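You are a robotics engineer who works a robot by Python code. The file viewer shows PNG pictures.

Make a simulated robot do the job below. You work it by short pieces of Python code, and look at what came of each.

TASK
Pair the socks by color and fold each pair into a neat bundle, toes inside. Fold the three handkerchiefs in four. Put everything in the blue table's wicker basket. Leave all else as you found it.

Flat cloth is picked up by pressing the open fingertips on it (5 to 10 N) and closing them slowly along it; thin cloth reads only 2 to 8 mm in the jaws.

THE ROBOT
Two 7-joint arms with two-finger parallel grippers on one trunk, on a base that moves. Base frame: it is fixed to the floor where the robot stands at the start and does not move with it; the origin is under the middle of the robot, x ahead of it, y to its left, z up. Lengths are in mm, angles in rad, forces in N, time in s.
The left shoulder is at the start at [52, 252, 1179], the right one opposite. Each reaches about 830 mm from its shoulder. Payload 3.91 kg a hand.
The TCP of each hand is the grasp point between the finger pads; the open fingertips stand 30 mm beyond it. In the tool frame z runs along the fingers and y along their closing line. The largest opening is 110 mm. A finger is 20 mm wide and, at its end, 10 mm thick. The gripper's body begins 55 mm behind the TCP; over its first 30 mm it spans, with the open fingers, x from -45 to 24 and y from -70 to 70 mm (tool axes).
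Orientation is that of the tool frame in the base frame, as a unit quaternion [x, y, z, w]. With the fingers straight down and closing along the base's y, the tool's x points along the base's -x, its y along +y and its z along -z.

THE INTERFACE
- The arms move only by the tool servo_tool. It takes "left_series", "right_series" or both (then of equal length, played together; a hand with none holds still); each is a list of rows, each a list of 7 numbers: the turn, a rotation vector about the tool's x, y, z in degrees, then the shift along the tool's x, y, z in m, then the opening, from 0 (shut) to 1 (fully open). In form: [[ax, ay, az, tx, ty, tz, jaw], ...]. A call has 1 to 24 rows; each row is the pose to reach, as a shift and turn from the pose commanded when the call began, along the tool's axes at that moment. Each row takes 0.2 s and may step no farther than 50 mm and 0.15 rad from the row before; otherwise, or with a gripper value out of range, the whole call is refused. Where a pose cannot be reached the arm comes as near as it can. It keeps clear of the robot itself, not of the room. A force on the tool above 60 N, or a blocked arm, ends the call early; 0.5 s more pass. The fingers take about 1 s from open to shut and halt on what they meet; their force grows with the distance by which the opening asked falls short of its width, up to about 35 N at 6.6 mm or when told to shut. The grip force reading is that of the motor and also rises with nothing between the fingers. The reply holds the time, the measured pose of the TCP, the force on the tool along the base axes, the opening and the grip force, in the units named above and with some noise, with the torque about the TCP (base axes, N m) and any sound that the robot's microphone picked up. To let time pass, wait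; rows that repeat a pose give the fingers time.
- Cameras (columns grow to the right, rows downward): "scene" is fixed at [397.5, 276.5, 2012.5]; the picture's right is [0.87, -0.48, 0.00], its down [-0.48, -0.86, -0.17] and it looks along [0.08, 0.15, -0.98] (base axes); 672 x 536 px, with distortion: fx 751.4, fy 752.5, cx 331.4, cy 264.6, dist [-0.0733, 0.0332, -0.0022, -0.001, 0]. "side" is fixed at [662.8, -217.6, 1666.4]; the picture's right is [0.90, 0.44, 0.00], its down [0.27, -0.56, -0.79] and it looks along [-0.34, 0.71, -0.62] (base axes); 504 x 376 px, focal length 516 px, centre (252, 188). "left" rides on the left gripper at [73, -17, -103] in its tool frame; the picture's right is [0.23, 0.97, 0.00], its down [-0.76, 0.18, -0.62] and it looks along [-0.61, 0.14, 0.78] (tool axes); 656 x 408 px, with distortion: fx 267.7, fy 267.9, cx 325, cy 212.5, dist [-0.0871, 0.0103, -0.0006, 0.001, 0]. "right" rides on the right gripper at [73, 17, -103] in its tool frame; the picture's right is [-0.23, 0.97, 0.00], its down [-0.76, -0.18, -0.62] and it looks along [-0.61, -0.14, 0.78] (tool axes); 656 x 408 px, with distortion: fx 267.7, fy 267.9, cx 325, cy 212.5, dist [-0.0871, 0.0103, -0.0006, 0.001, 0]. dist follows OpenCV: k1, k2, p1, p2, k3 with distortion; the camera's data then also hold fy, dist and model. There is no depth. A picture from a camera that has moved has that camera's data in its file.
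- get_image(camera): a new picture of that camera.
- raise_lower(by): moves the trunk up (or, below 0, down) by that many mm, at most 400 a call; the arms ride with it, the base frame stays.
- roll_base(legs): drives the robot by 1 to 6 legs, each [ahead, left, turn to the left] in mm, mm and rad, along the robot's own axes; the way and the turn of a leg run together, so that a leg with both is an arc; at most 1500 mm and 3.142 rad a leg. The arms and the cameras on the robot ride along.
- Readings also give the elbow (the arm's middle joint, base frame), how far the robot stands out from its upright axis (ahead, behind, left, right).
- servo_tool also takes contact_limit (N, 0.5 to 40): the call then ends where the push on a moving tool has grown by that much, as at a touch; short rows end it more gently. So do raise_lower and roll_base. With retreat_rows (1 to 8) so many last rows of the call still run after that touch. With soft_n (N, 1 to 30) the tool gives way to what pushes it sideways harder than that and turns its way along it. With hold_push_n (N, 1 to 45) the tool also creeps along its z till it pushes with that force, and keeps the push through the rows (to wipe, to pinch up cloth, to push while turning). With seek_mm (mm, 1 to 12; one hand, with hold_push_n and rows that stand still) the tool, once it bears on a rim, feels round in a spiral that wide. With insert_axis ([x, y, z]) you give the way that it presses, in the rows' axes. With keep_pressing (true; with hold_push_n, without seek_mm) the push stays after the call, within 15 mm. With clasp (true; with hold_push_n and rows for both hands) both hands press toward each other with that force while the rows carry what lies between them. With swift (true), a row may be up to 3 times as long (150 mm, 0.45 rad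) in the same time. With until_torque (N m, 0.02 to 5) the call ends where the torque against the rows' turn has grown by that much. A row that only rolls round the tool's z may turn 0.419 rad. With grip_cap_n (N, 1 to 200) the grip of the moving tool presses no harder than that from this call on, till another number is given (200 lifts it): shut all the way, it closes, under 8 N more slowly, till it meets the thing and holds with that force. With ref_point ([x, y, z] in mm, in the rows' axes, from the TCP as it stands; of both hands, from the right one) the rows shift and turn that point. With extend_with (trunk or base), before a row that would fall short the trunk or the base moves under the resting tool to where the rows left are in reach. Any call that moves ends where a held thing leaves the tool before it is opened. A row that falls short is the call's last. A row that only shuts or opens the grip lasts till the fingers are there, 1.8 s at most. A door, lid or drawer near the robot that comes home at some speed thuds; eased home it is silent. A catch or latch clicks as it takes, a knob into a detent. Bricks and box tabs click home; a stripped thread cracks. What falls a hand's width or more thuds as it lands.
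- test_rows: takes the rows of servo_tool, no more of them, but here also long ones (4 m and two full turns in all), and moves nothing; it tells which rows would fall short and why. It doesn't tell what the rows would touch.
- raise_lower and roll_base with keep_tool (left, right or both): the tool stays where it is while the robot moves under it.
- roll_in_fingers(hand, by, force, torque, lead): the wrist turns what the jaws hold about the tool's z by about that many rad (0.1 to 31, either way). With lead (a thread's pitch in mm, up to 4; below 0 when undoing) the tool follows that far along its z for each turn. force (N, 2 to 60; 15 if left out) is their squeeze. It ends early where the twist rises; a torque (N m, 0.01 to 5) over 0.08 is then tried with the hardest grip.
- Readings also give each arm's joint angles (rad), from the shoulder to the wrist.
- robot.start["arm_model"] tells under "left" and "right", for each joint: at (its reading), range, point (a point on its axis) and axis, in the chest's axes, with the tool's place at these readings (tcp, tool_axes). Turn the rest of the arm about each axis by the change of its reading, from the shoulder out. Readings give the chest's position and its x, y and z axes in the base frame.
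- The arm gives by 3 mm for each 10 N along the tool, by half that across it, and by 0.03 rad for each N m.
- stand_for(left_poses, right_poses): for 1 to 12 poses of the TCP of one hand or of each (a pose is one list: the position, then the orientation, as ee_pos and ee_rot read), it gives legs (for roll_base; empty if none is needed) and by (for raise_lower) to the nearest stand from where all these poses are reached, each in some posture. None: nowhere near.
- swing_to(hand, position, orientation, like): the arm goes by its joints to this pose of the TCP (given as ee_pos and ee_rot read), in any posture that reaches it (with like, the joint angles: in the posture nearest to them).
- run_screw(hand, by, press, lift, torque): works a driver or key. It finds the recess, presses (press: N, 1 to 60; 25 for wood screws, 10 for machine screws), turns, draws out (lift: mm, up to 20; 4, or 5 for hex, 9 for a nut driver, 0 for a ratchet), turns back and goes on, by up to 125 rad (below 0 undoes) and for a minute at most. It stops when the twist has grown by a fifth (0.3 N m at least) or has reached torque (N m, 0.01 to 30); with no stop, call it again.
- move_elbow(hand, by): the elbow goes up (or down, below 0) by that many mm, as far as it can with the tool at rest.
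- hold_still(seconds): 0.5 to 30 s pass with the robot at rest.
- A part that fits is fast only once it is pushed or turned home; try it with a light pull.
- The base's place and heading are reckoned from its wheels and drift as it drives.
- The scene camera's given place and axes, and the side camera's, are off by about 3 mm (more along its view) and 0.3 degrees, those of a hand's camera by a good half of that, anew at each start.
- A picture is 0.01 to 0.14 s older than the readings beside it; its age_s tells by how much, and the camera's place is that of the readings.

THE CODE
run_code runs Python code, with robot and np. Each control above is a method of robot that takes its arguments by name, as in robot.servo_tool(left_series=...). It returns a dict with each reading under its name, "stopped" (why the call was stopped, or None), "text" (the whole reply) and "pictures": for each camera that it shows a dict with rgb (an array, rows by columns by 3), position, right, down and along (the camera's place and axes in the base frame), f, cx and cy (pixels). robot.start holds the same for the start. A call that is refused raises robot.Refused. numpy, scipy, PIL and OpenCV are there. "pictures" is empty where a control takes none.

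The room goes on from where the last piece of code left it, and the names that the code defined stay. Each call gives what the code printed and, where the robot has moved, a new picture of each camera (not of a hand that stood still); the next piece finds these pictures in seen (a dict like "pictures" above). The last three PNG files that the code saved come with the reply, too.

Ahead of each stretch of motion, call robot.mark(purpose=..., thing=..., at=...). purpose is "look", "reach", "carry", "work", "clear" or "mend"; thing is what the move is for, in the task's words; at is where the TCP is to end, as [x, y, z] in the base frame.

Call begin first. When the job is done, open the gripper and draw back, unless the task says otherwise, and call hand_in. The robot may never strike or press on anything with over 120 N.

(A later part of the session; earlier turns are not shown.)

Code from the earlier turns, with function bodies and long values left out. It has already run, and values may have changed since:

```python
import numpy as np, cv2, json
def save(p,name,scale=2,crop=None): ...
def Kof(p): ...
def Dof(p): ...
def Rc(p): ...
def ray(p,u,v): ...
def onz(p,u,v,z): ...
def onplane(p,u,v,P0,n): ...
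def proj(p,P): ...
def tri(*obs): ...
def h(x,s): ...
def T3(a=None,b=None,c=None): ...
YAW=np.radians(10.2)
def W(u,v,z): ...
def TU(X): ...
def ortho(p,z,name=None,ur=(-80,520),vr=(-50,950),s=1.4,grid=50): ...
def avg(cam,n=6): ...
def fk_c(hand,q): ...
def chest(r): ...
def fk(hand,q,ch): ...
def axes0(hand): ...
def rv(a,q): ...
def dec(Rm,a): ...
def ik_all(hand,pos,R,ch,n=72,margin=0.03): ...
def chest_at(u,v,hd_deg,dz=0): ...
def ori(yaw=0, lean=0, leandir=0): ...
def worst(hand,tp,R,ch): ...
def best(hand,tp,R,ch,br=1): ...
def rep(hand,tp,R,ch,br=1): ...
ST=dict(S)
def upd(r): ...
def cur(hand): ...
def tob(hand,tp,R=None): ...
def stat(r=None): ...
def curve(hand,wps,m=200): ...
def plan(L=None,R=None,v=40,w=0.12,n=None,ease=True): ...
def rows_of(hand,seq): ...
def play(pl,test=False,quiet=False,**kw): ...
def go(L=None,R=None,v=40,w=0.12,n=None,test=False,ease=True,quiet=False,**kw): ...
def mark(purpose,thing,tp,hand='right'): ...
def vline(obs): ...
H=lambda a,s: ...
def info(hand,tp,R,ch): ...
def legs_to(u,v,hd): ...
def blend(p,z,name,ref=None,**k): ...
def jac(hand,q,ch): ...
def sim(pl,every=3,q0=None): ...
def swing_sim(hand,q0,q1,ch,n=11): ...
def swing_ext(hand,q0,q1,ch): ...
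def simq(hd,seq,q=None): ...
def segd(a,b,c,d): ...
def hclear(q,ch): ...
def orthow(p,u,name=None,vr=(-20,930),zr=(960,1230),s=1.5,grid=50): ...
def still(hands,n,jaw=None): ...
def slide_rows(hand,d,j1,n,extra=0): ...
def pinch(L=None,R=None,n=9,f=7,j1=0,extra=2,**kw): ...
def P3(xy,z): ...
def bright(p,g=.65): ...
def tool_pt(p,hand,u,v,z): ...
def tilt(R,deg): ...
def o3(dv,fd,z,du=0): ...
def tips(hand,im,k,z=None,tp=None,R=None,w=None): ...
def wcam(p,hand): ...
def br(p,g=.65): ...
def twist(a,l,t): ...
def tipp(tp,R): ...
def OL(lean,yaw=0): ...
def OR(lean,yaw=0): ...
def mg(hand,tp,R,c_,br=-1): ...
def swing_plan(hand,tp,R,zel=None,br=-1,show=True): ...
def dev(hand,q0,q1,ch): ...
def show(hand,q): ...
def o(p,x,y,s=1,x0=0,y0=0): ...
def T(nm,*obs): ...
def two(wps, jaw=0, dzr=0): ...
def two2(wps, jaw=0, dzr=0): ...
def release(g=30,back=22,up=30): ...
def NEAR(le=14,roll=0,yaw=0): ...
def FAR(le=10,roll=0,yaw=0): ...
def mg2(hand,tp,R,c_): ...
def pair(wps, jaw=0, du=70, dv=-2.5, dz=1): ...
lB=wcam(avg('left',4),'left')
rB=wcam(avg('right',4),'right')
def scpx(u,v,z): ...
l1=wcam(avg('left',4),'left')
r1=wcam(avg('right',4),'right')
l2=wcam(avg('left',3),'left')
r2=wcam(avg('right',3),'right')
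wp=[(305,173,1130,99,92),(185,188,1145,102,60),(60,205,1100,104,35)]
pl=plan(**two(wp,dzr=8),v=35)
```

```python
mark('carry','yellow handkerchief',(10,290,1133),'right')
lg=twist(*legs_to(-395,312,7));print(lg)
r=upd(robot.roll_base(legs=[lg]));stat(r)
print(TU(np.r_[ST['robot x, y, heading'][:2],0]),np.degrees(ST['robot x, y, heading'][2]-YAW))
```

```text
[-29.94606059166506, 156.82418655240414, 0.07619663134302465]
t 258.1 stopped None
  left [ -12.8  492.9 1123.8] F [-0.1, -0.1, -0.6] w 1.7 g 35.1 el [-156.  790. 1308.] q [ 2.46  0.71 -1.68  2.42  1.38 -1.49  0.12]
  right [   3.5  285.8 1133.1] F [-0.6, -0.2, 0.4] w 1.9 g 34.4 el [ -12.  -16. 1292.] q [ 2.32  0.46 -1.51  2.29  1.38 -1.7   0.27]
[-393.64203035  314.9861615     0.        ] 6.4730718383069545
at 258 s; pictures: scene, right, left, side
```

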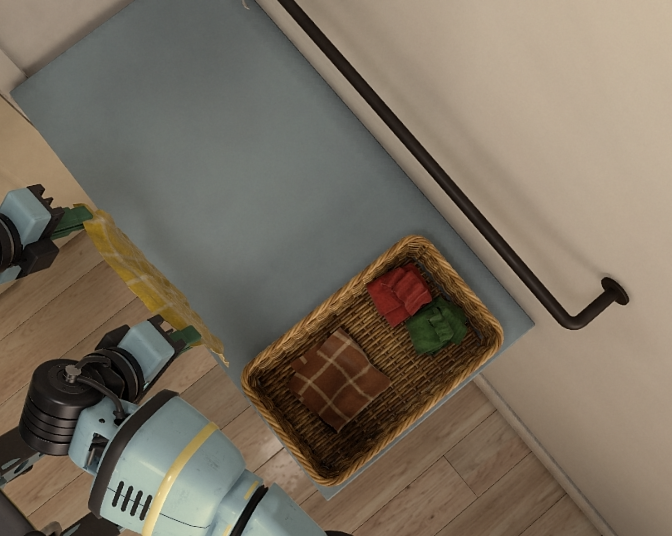

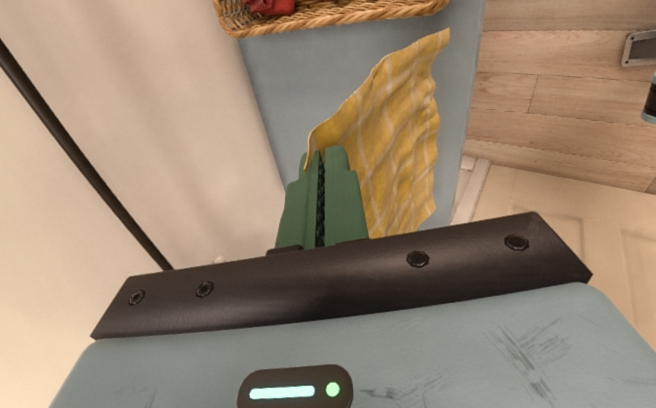

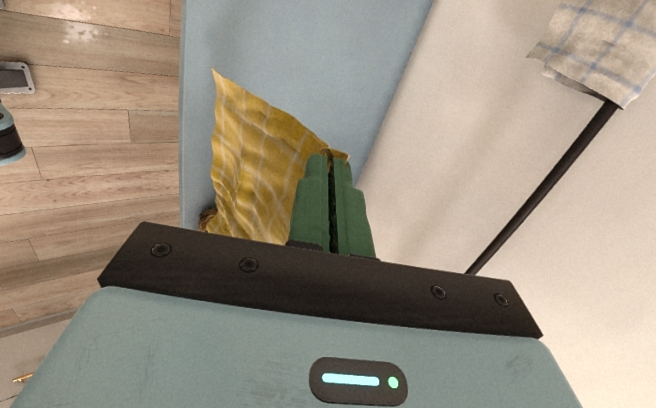

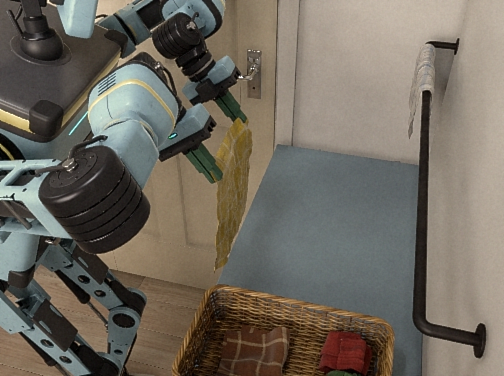

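```python
wp=[(-22,398,1045,104.5,22),(-25,402,990,105,20),(-10,402,955,105,21),(50,402,930,105,26),(200,402,890,105,40)]
pl=plan(**two(wp,dzr=4),v=28)
Q,er=simq('left',pl['left']);print([round(hclear(q,chest(ST))) for q in Q])
play(pl,test=True)
mark('work','yellow handkerchief',pl['right'][-1][0],'right')
r=play(pl)
sc=avg('scene',3);ortho(br(sc,1),803,'o.png',ur=(-40,300),vr=(200,600),s=2.6)
l4=wcam(avg('left',3),'left');r4=wcam(avg('right',3),'right')
a=ortho(br(l4,1),803,None,ur=(0,260),vr=(380,560),s=3.5,grid=20);b=ortho(br(r4,1),803,None,ur=(0,260),vr=(230,410),s=3.5,grid=20)
save(np.hstack([a,b]),'o2.png',1)
```

```text
[272, 258, 244, 228, 211, 192, 180, 171, 163, 155, 148, 143, 139, 137, 135]
15 rows: every row is in reach
t 262.5 stopped None
  left [180.9 507.1 913. ] F [-0.4, -0.5, -0.6] w 1.7 g 34.6 el [ -93.  751. 1171.] q [ 1.97  0.55 -1.95  1.77  0.75 -1.   -0.09]
  right [180.4 296.9 916.6] F [-1.1, 0.1, -0.1] w 1.9 g 35.1 el [  14.   12. 1163.] q [ 1.94  0.38 -1.9   1.74  0.76 -1.28  0.16]
  # left joints allow a turn about the tool's z of: [3.316, -4.538]
  # right joints allow a turn about the tool's z of: [4.189, -3.665]
at 263 s; pictures: scene, right, left, side, o.png, o2.png
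```

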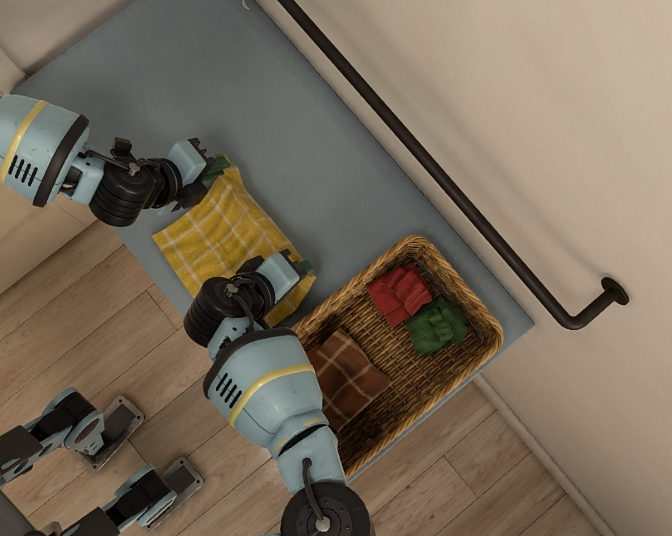

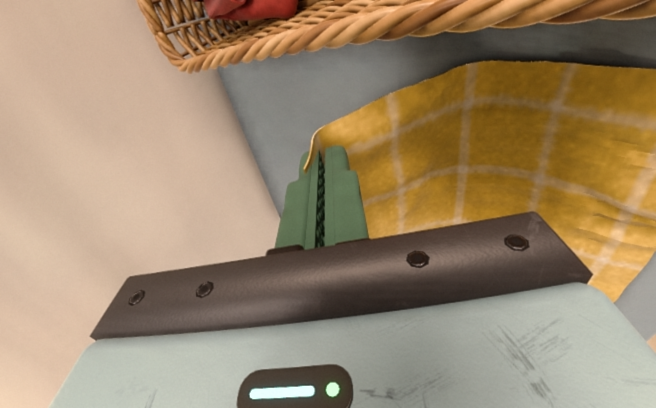

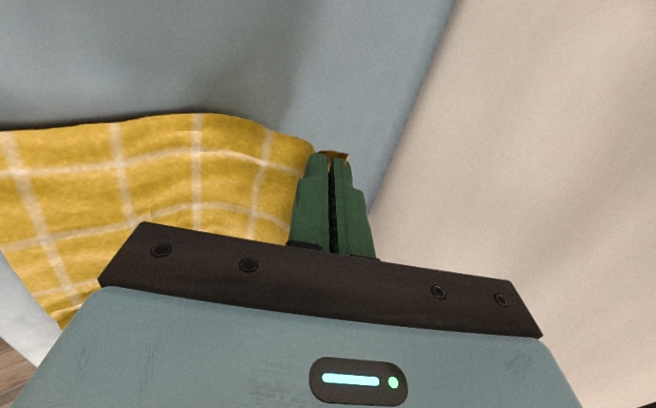

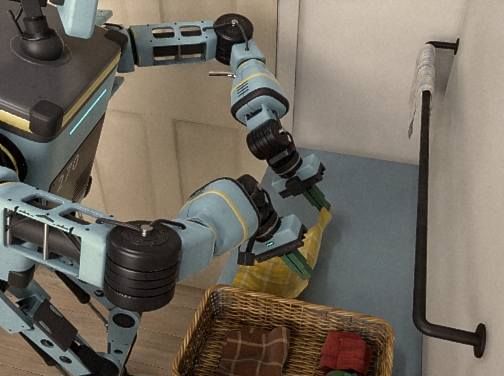

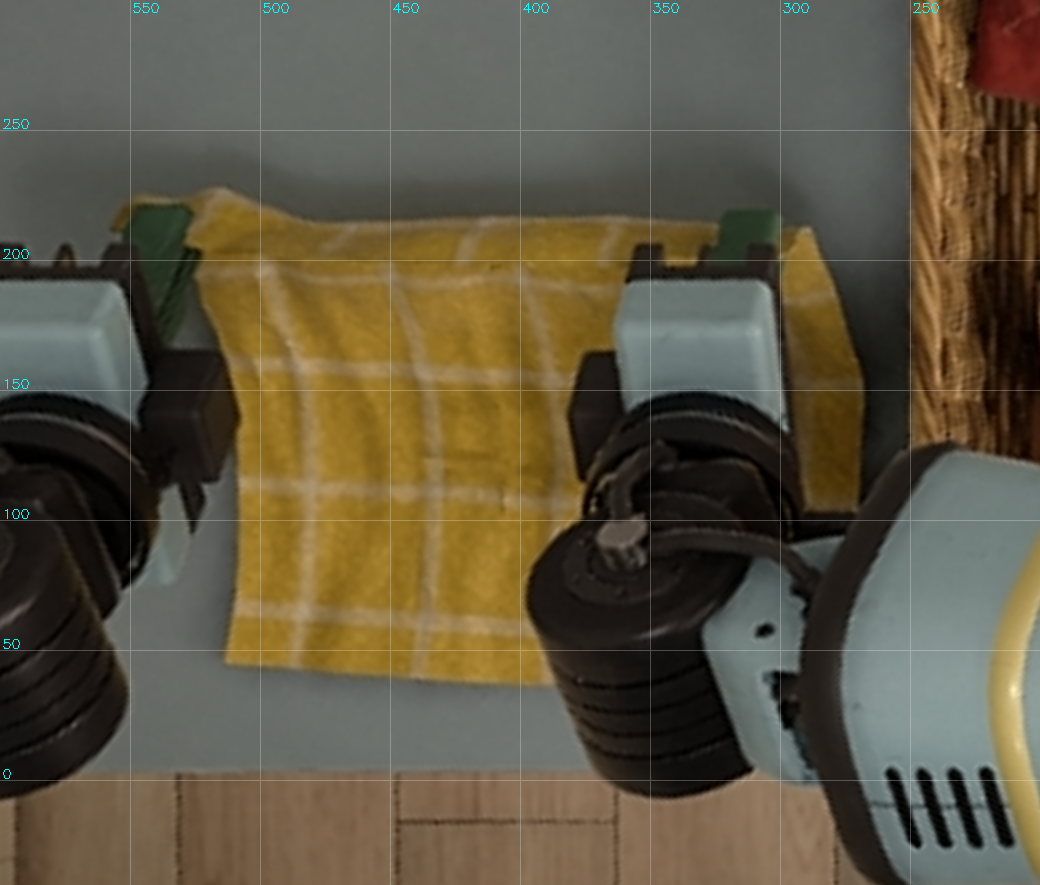

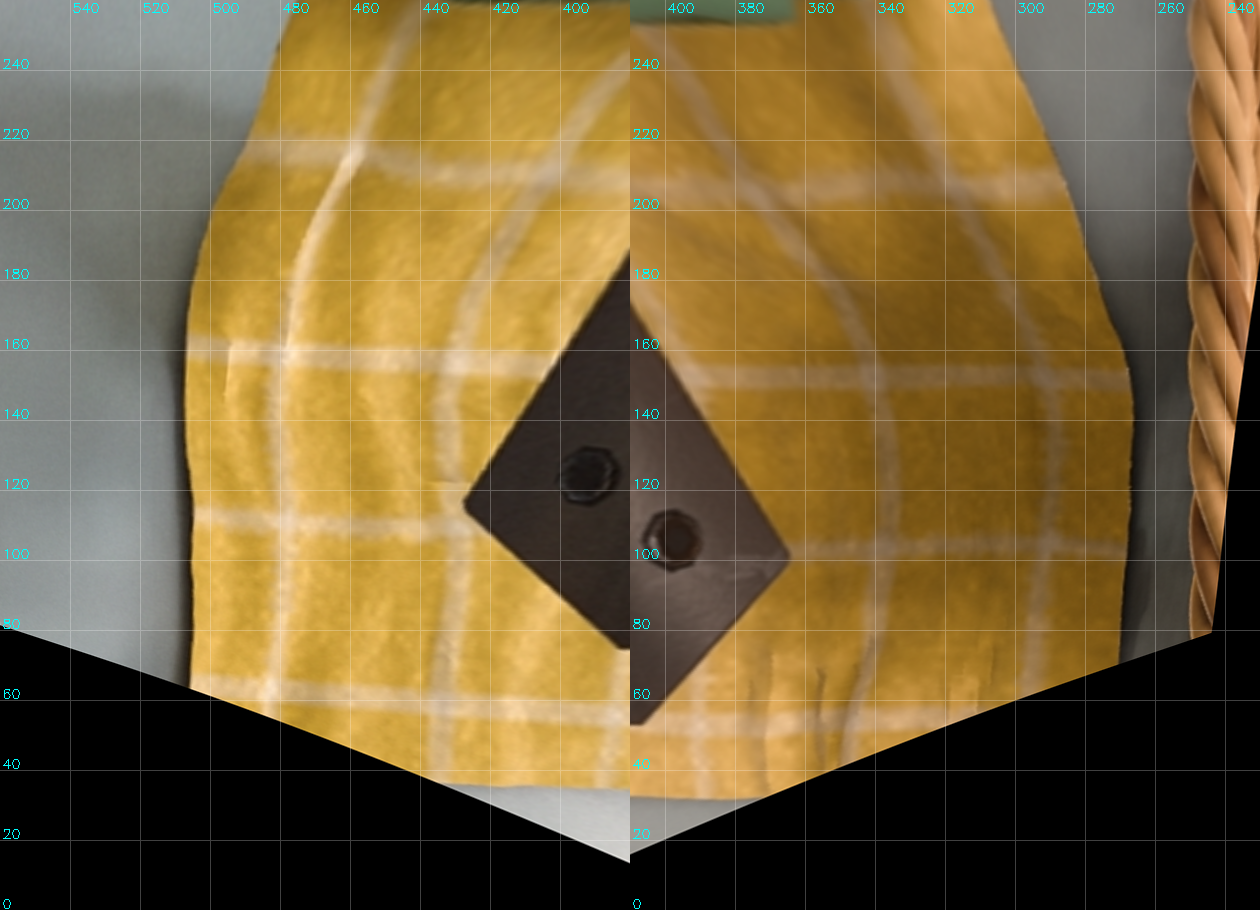

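```python
L=[(tipp((155,503,893),OL(39)),OL(39),0),(tipp((102,499,862),OL(39)),OL(39),0),(tipp((64,497,816),OL(40)),OL(40),0)]
R=[(tipp((153,294,896),OR(40)),OR(40),0),(tipp((100,291,865),OR(41)),OR(41),0),(tipp((60,289.5,819),OR(42)),OR(42),0)]
pl=plan(L=L,R=R,v=20)
Q,er=simq('left',pl['left']);hc=[round(hclear(q,chest(ST))) for q in Q];print(hc)
mark('work','yellow handkerchief',pl['right'][-1][0],'right')
r=play(pl);print(hclear(np.array(ST['left_joint angles']),chest(ST)))
sc=avg('scene',3);ortho(br(sc,1),805,'o.png',ur=(-40,260),vr=(200,600),s=2.8)
l4=wcam(avg('left',3),'left');r4=wcam(avg('right',3),'right')
save(np.hstack([bright(l4,.8)[100:260,250:450],bright(r4,.8)[90:250,230:430]]),'g.png',4)
```

```text
[172, 162, 153, 141, 128, 116, 104, 93, 84, 79]
t 265.0 stopped None
  left [ 44.8 497.1 838.6] F [0.1, -0.2, -0.3] w 1.7 g 34.9 el [-117.  774. 1115.] q [ 1.78  0.62 -2.05  2.13  0.36 -1.24  0.22]
  right [ 40.5 290.  841.3] F [-0.2, 0.5, 0.2] w 1.9 g 34.7 el [   8.   23. 1105.] q [ 1.77  0.33 -2.05  2.07  0.47 -1.56  0.56]
  # left joints allow a turn about the tool's z of: [3.665, -4.363]
  # right joints allow a turn about the tool's z of: [4.014, -4.014]
123.48714207133
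at 265 s; pictures: scene, right, left, side, o.png, g.png
```

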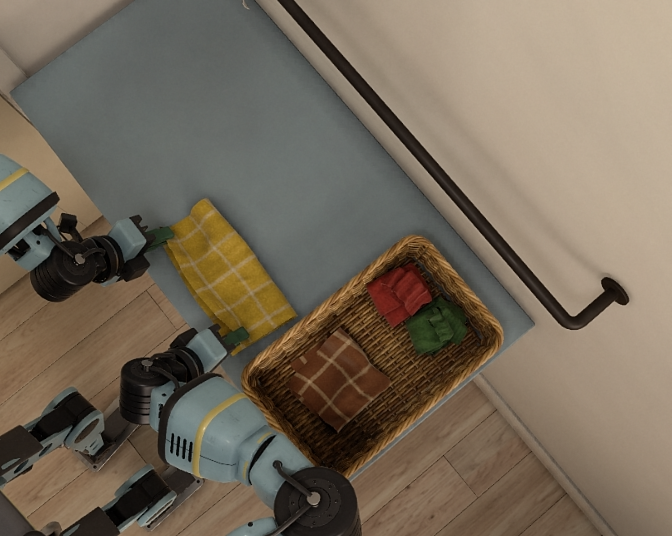

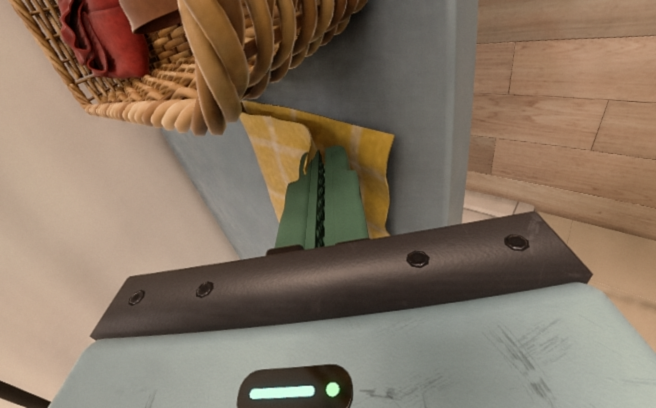

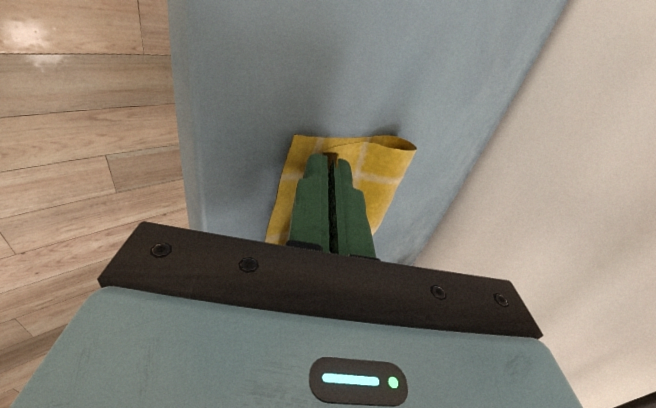

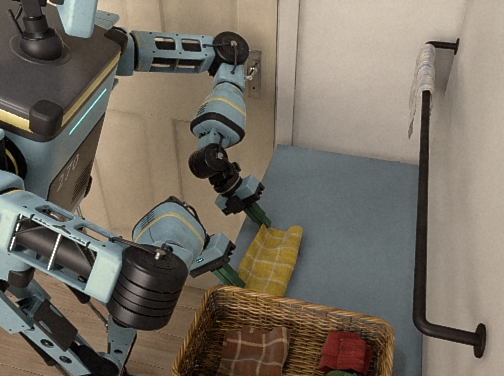

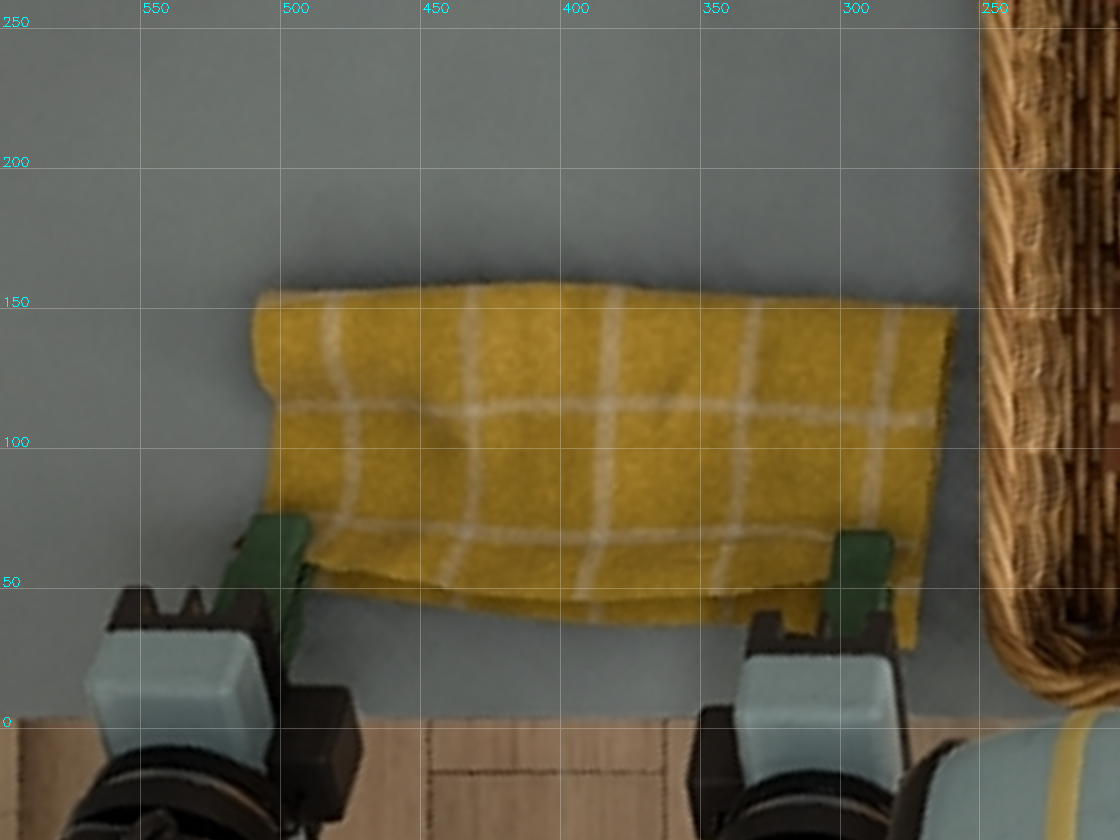

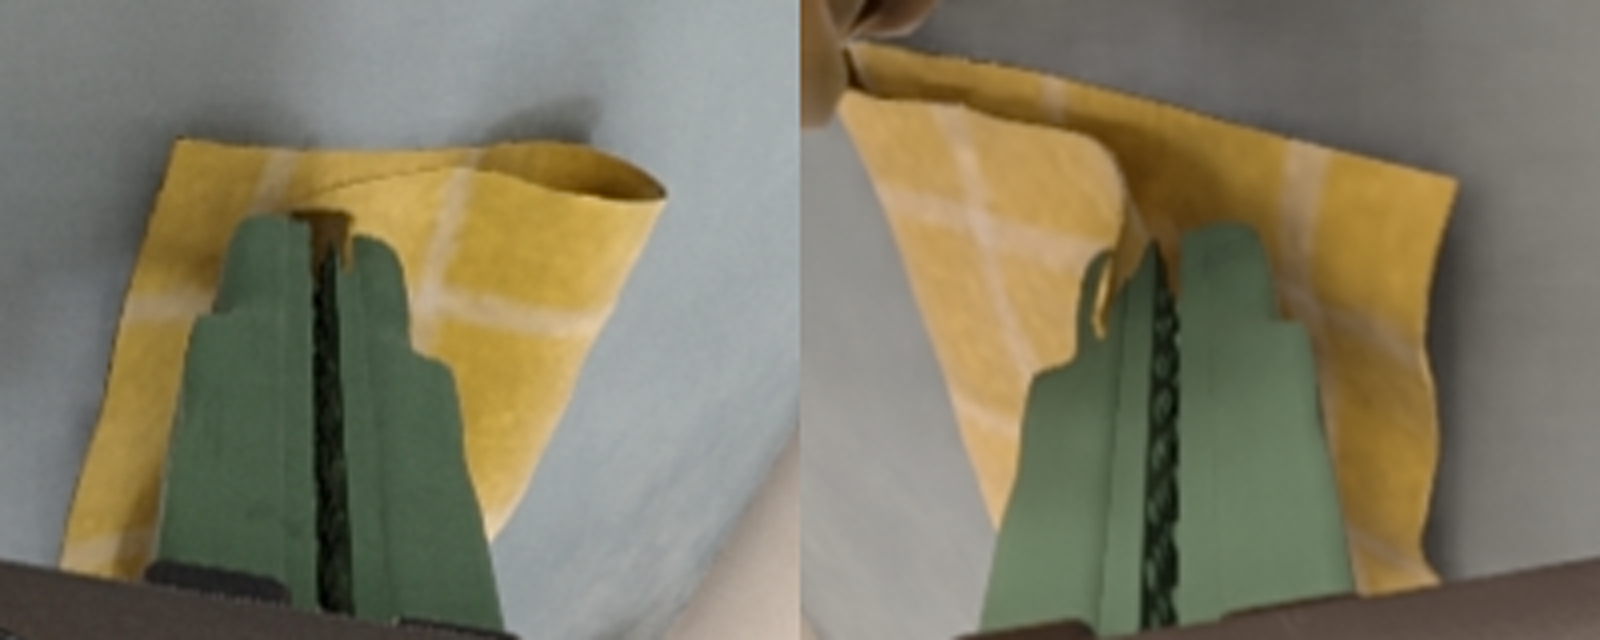

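```python
rl=release(g=28,back=18,up=30)
pL,RL=cur('left');pR,RR=cur('right');dR=np.array([-7,-1,0]);dL=np.array([0,1,0])
L=[(pL+dL,RL,0)]+[(p+dL,R,j) for p,R,j in rl['L']];R_=[(pR+dR,RR,0)]+[(p+dR,R,j) for p,R,j in rl['R']]
pl=plan(L=L,R=R_,v=9,n=11)
mark('clear','yellow handkerchief',pl['right'][-1][0],'right')
r=play(pl)
sc=avg('scene',3);ortho(br(sc,1),806,'o.png',ur=(-40,260),vr=(200,600),s=2.8)
```

```text
t 267.6 stopped None
  left [  4.7 498.6 881.3] F [-0.2, -0.4, -0.5] w 31.0 g 0.1 el [-125.  789. 1132.] q [ 1.83  0.68 -2.03  2.34  0.39 -1.38  0.24]
  right [ -5.7 288.6 884.5] F [-0.8, 0.4, -0.1] w 31.0 g 0.1 el [  12.   30. 1116.] q [ 1.8   0.31 -2.    2.26  0.54 -1.74  0.62]
  # left joints allow a turn about the tool's z of: [3.84, -4.363]
  # right joints allow a turn about the tool's z of: [4.014, -2.618]
at 268 s; pictures: scene, right, left, side, o.png
```

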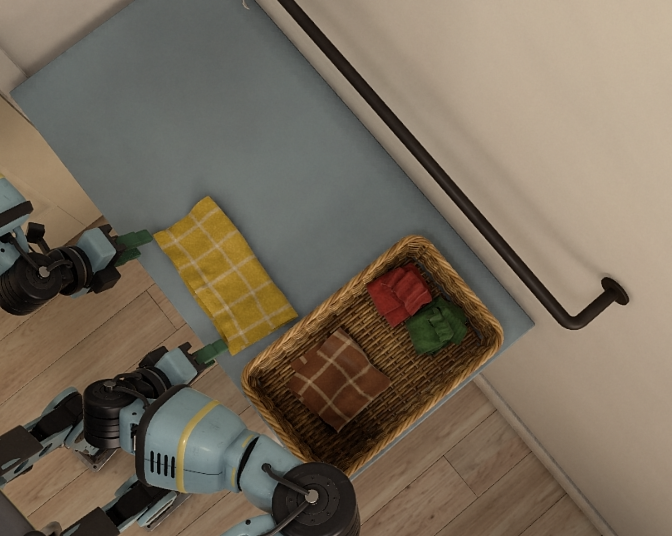

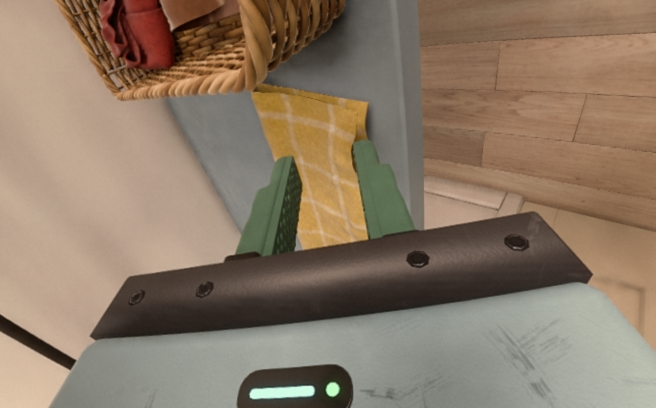

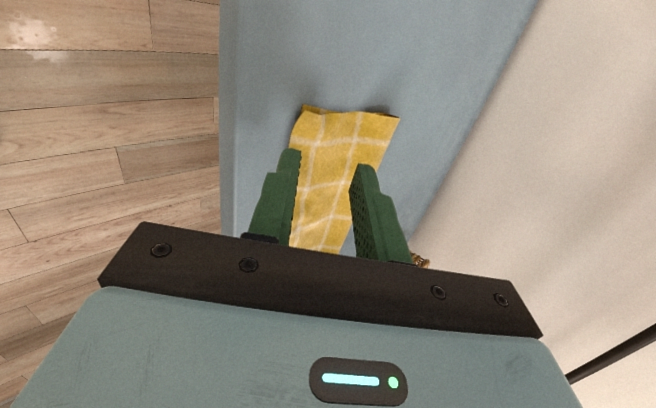

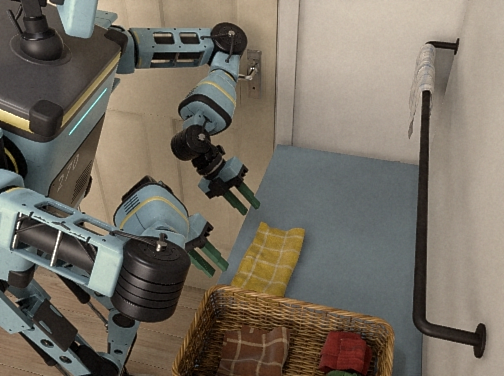

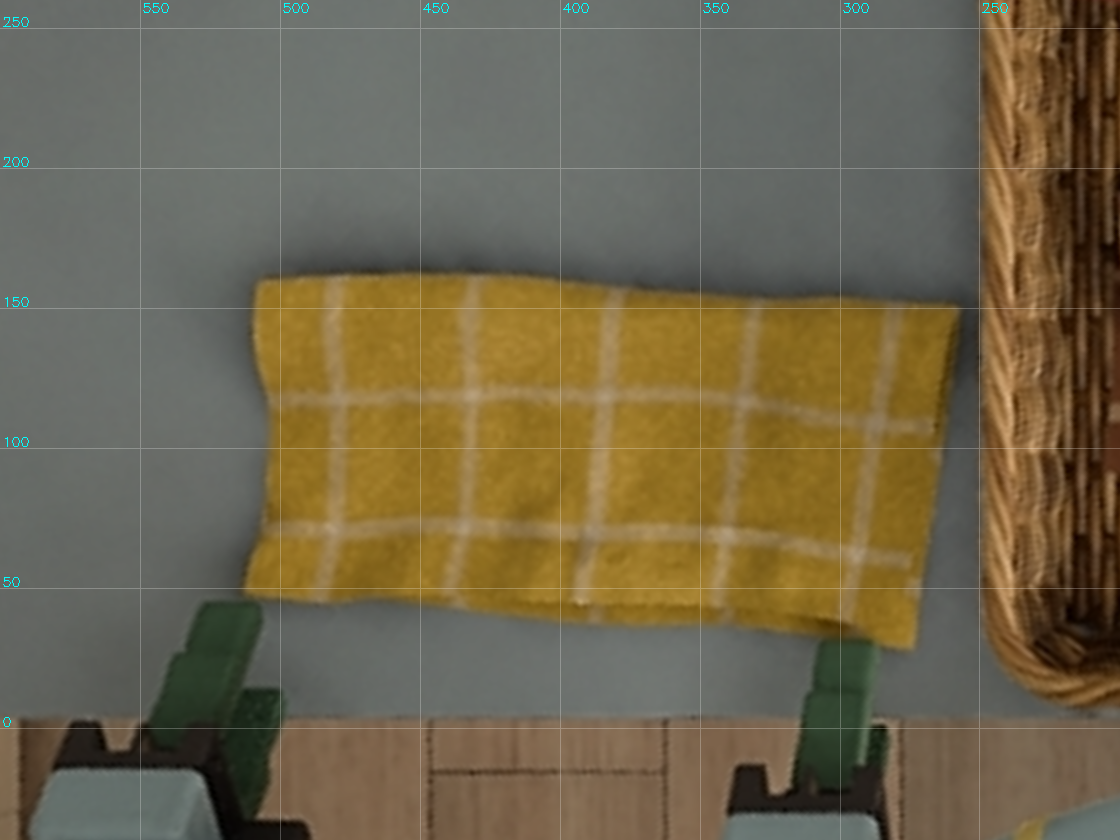

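```python
a,b,yw=13,10,-5
L=[(tipp((32,462,868),ori(-45,25,0)),ori(-45,25,0),36),(tipp((54,400,846),NEAR(a,0,yw)),NEAR(a,0,yw),40),(tipp((61,391,812),NEAR(a,0,yw)),NEAR(a,0,yw),40)]
R=[(tipp((100,312,885),ori(133,15,0)),ori(133,15,0),36),(tipp((148,374,850),FAR(b,0,yw)),FAR(b,0,yw),40),(tipp((146,381.5,814),FAR(b,0,yw)),FAR(b,0,yw),40)]
pl=plan(L=L,R=R,v=45,w=.14);play(pl,test=True)
mark('reach','yellow handkerchief',pl['right'][-1][0],'right')
r=play(pl)
l5=wcam(avg('left',3),'left');r5=wcam(avg('right',3),'right')
k=dict(ur=(0,200),vr=(240,530),s=3.5)
save(np.vstack([tips('right',ortho(br(r5,.8),808,None,grid=20,**k),k)[:400],tips('left',ortho(br(l5,.8),806,None,grid=20,**k),k)[300:]]),'o.png',1)
```

```text
15 rows: every row is in reach
t 271.1 stopped None
  left [ 54.8 391.6 841.2] F [0.1, 0.3, -0.5] w 39.8 g 0.0 el [ -88.  685. 1050.] q [ 1.54  0.34 -1.55  1.78  0.95 -1.47  1.26]
  right [150.4 381.4 843.4] F [-0.7, 0.2, 0.7] w 40.1 g 0.1 el [   3.  149. 1114.] q [ 1.78 -0.04 -1.79  0.83  1.74 -1.38 -2.09]
  # left joints allow a turn about the tool's z of: [4.538, -2.618]
  # right joints allow a turn about the tool's z of: [5.236, -0.873]
at 271 s; pictures: scene, right, left, side, o.png
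```

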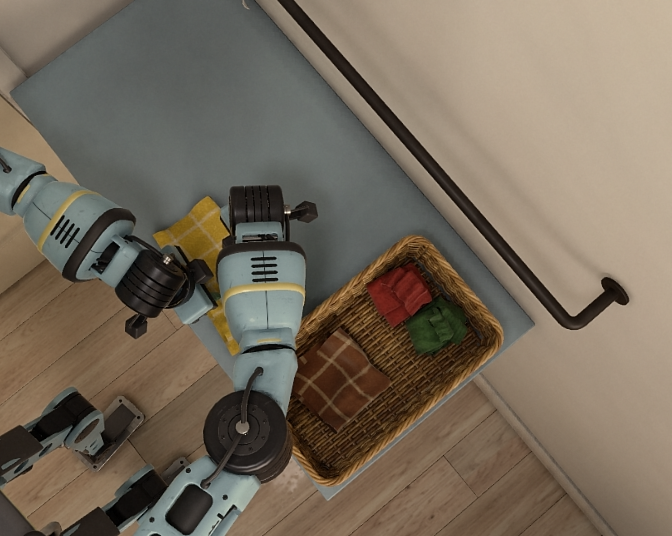

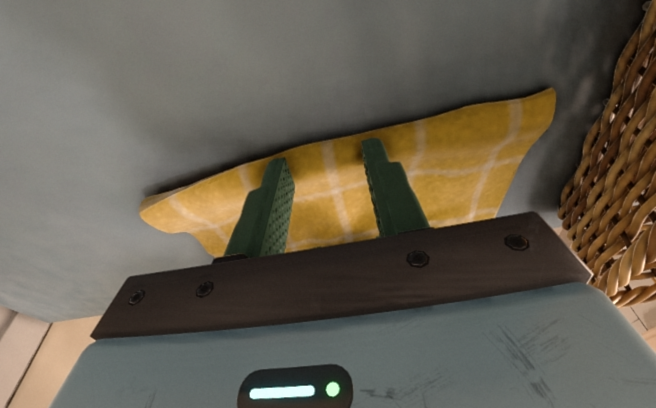

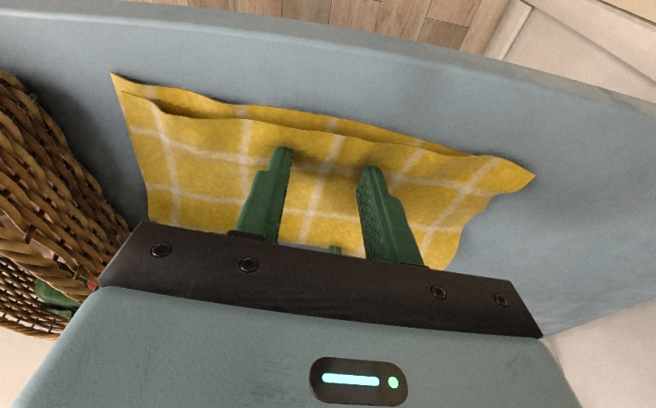

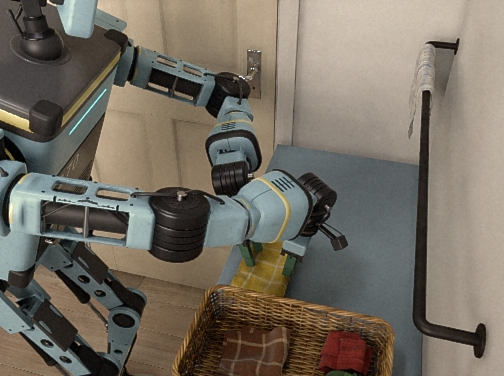

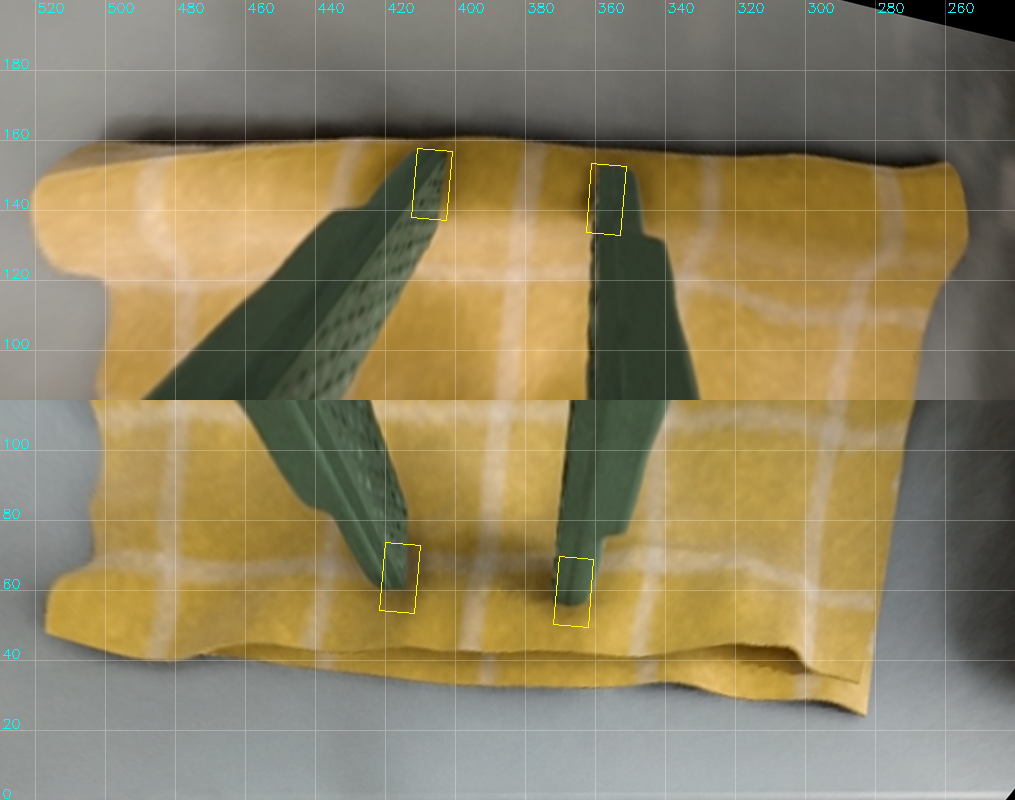

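```python
r=upd(robot.servo_tool(**still(['left','right'],5),hold_push_n=7));stat(r)
r=pinch(L=(0,1.5),R=(0,0),n=8,f=7,extra=1)
l5=wcam(avg('left',3),'left');r5=wcam(avg('right',3),'right')
save(np.vstack([bright(l5,.8)[50:290,80:580],bright(r5,.8)[60:300,80:580]]),'g.png',2.4)
def tip(hd):
    p,R=cur(hd);return TU(W(*p)+30*R[:,2])
print(tip('left'),tip('right'))
```

```text
t 272.4 stopped None
  left [ 56.9 391.2 834. ] F [-0.5, 0.8, 7.7] w 39.8 g 0.0 el [ -89.  684. 1046.] q [ 1.53  0.34 -1.56  1.76  0.93 -1.44  1.25]
  right [149.  381.6 833.6] F [-1.0, -1.4, 10.4] w 40.1 g 0.0 el [1.000e+00 1.510e+02 1.108e+03] q [ 1.76 -0.05 -1.79  0.81  1.72 -1.37 -2.1 ]
  # left joints allow a turn about the tool's z of: [4.538, -2.618]
  # right joints allow a turn about the tool's z of: [5.061, -0.873]
t 276.0 stopped None
  left [ 57.2 392.7 833.8] F [-0.9, -0.5, 7.0] w 1.9 g 35.4 el [ -90.  685. 1045.] q [ 1.53  0.34 -1.56  1.76  0.93 -1.45  1.25]
  right [148.4 382.  833.7] F [0.5, 1.1, 8.6] w 2.4 g 34.7 el [   2.  148. 1108.] q [ 1.76 -0.04 -1.79  0.83  1.71 -1.36 -2.09]
  # left joints allow a turn about the tool's z of: [4.538, -2.618]
  # right joints allow a turn about the tool's z of: [5.061, -0.873]
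[ 63.97679519 392.20521989 804.56977973] [143.60140454 382.45853486 804.09392347]
at 276 s; pictures: scene, right, left, side, g.png
```

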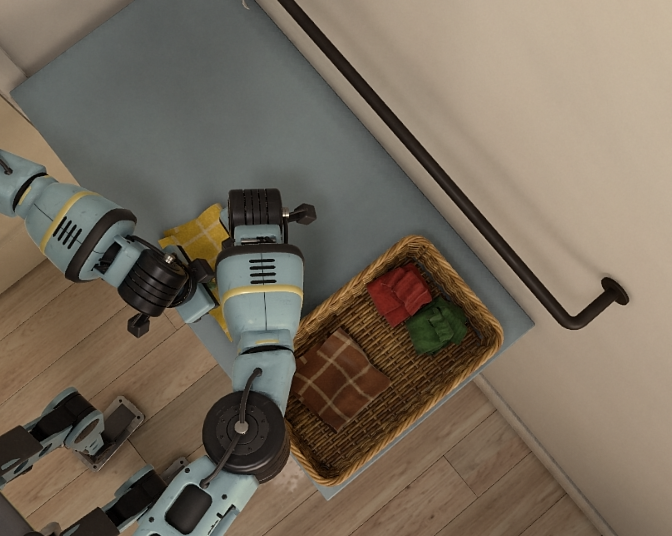

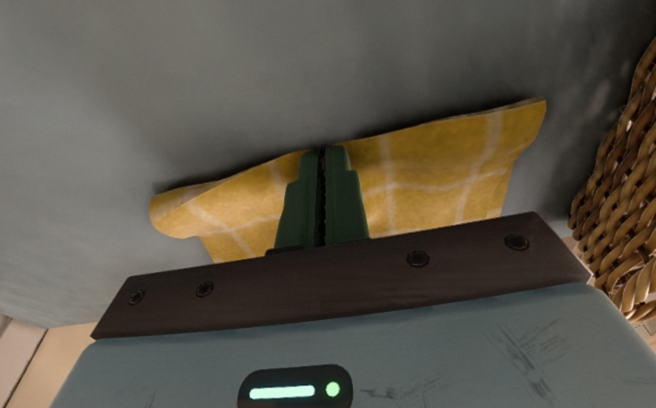

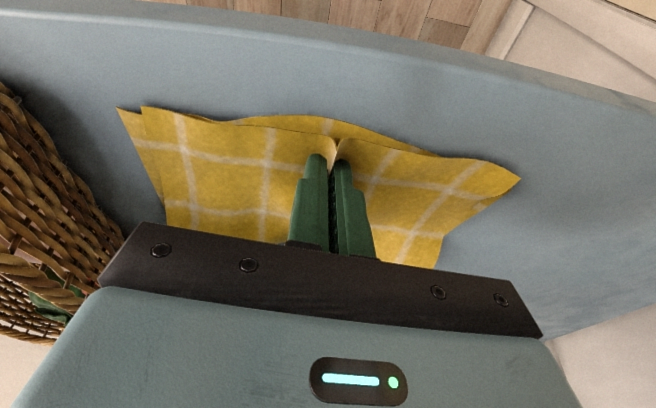

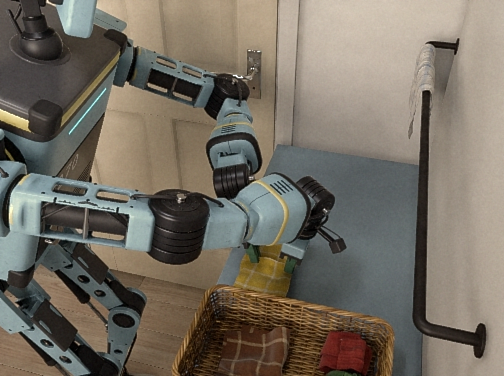

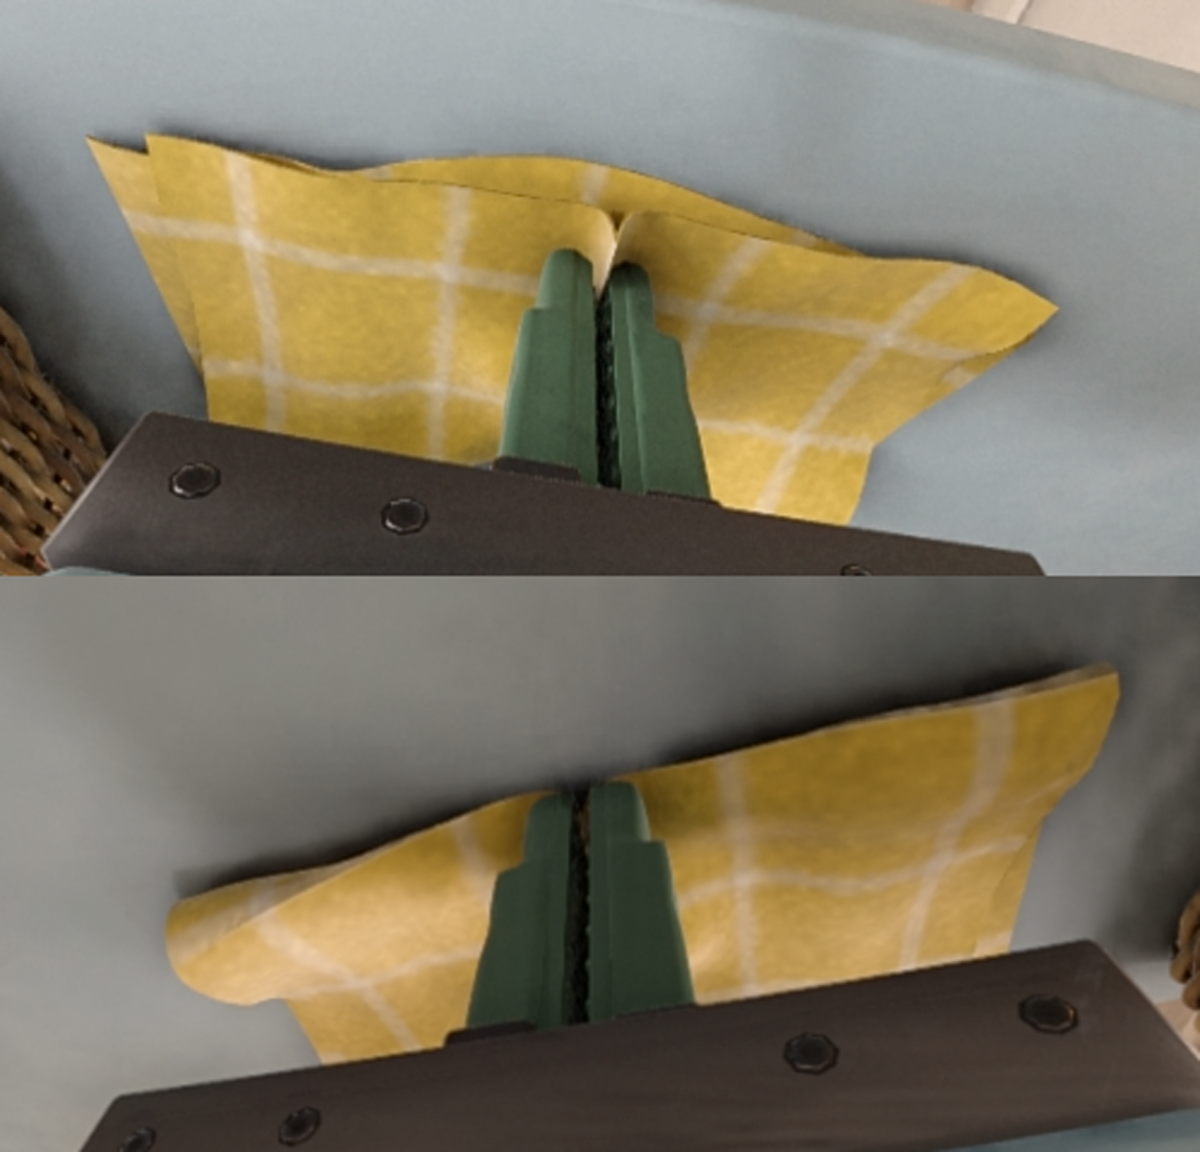

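```python
mark('mend','yellow handkerchief',(40,392,834),'left')
r=pinch(L=(0,0),n=5,f=4,j1=40,extra=0)
l5=wcam(avg('left',4),'left')
k=dict(ur=(0,140),vr=(260,530),s=5)
save(tips('left',ortho(br(l5,.8),803,None,grid=20,**k),k),'o.png',1)
```

```text
t 278.7 stopped None
  left [ 57.1 393.7 833.7] F [0.7, 1.4, 5.0] w 39.1 g 0.1 el [ -91.  687. 1045.] q [ 1.52  0.34 -1.55  1.76  0.93 -1.45  1.25]
  right [148.5 382.  833.8] F [0.1, 0.9, 7.5] w 2.4 g 35.3 el [   2.  148. 1108.] q [ 1.76 -0.04 -1.79  0.83  1.71 -1.36 -2.09]
  # left joints allow a turn about the tool's z of: [4.538, -2.618]
at 279 s; pictures: scene, left, side, o.png
```

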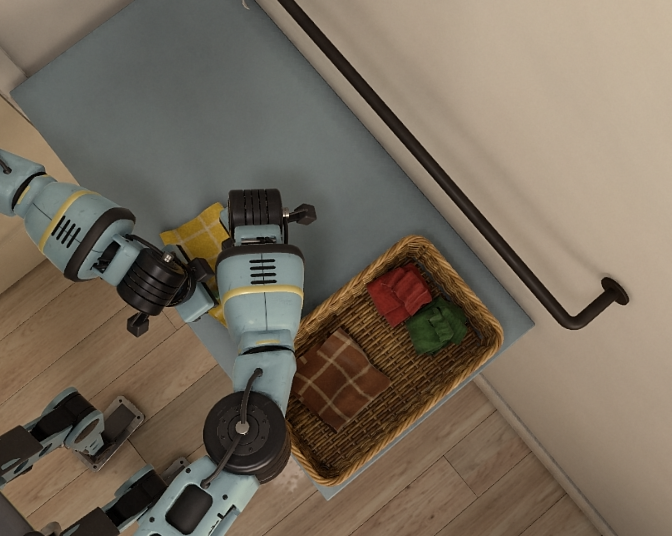

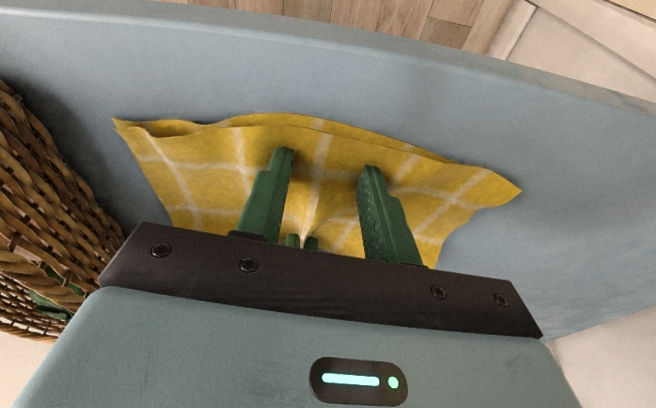

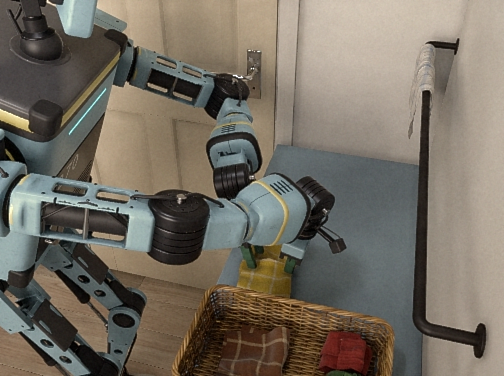

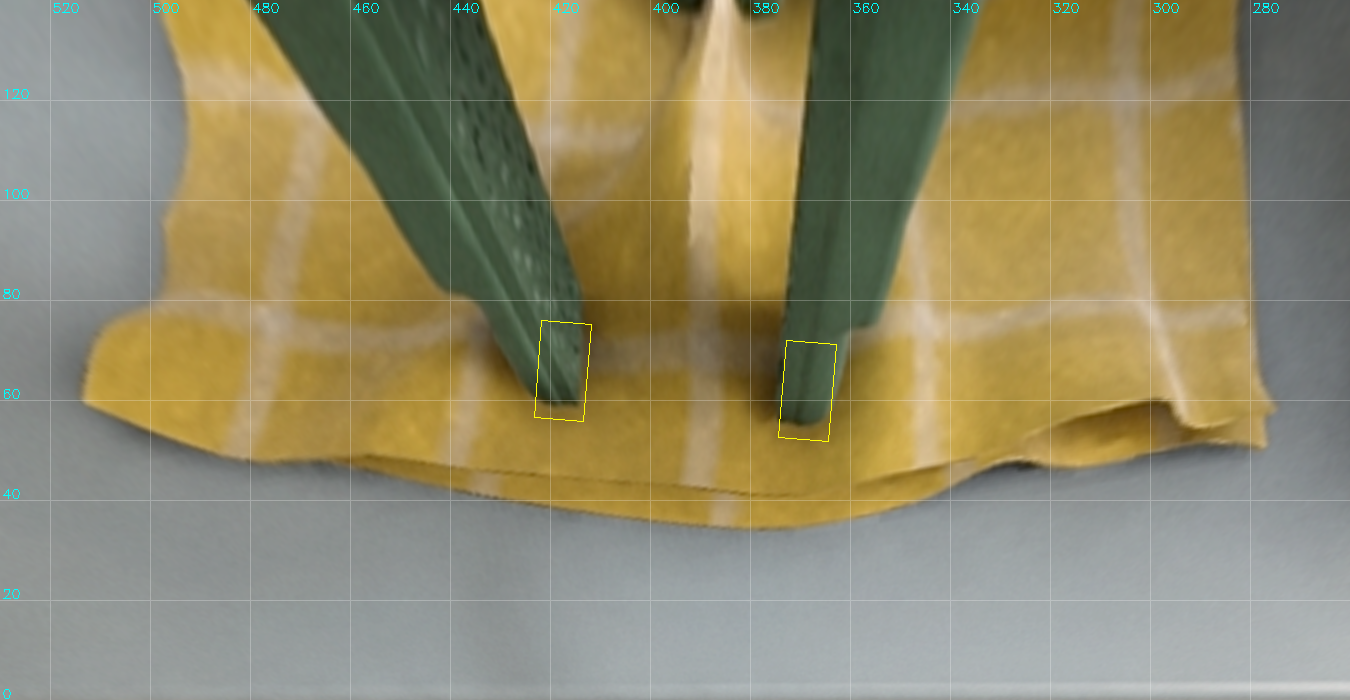

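```python
stat()
Rn=NEAR(6,0,-4)
pl=plan(L=[(tipp((61,392,815),NEAR(12,0,-5)),NEAR(12,0,-5),40),(tipp((46,390,816),Rn),Rn,40),(tipp((43,389.5,808),Rn),Rn,40)],v=12,w=.08)
play(pl,test=True)
r=play(pl)
l5=wcam(avg('left',4),'left')
k=dict(ur=(0,140),vr=(260,530),s=5)
save(tips('left',ortho(br(l5,.8),803,None,grid=20,**k),k),'o.png',1)
```

```text
t 278.7 stopped None
  left [ 57.1 393.7 833.7] F [0.7, 1.4, 5.0] w 39.1 g 0.1 el [ -91.  687. 1045.] q [ 1.52  0.34 -1.55  1.76  0.93 -1.45  1.25]
  right [148.5 382.  833.8] F [0.1, 0.9, 7.5] w 2.4 g 35.3 el [   2.  148. 1108.] q [ 1.76 -0.04 -1.79  0.83  1.71 -1.36 -2.09]
  # left joints allow a turn about the tool's z of: [4.538, -2.618]
4 rows: every row is in reach
t 279.9 stopped None
  left [ 39.5 388.8 836. ] F [0.0, 0.1, 0.0] w 39.6 g 0.1 el [ -87.  677. 1043.] q [ 1.52  0.31 -1.52  1.74  1.05 -1.52  1.23]
  right [148.5 382.  833.7] F [-0.2, 0.8, 8.4] w 2.4 g 34.2 el [   2.  148. 1108.] q [ 1.76 -0.04 -1.79  0.83  1.71 -1.36 -2.09]
  # left joints allow a turn about the tool's z of: [4.363, -2.269]
at 280 s; pictures: scene, left, side, o.png
```

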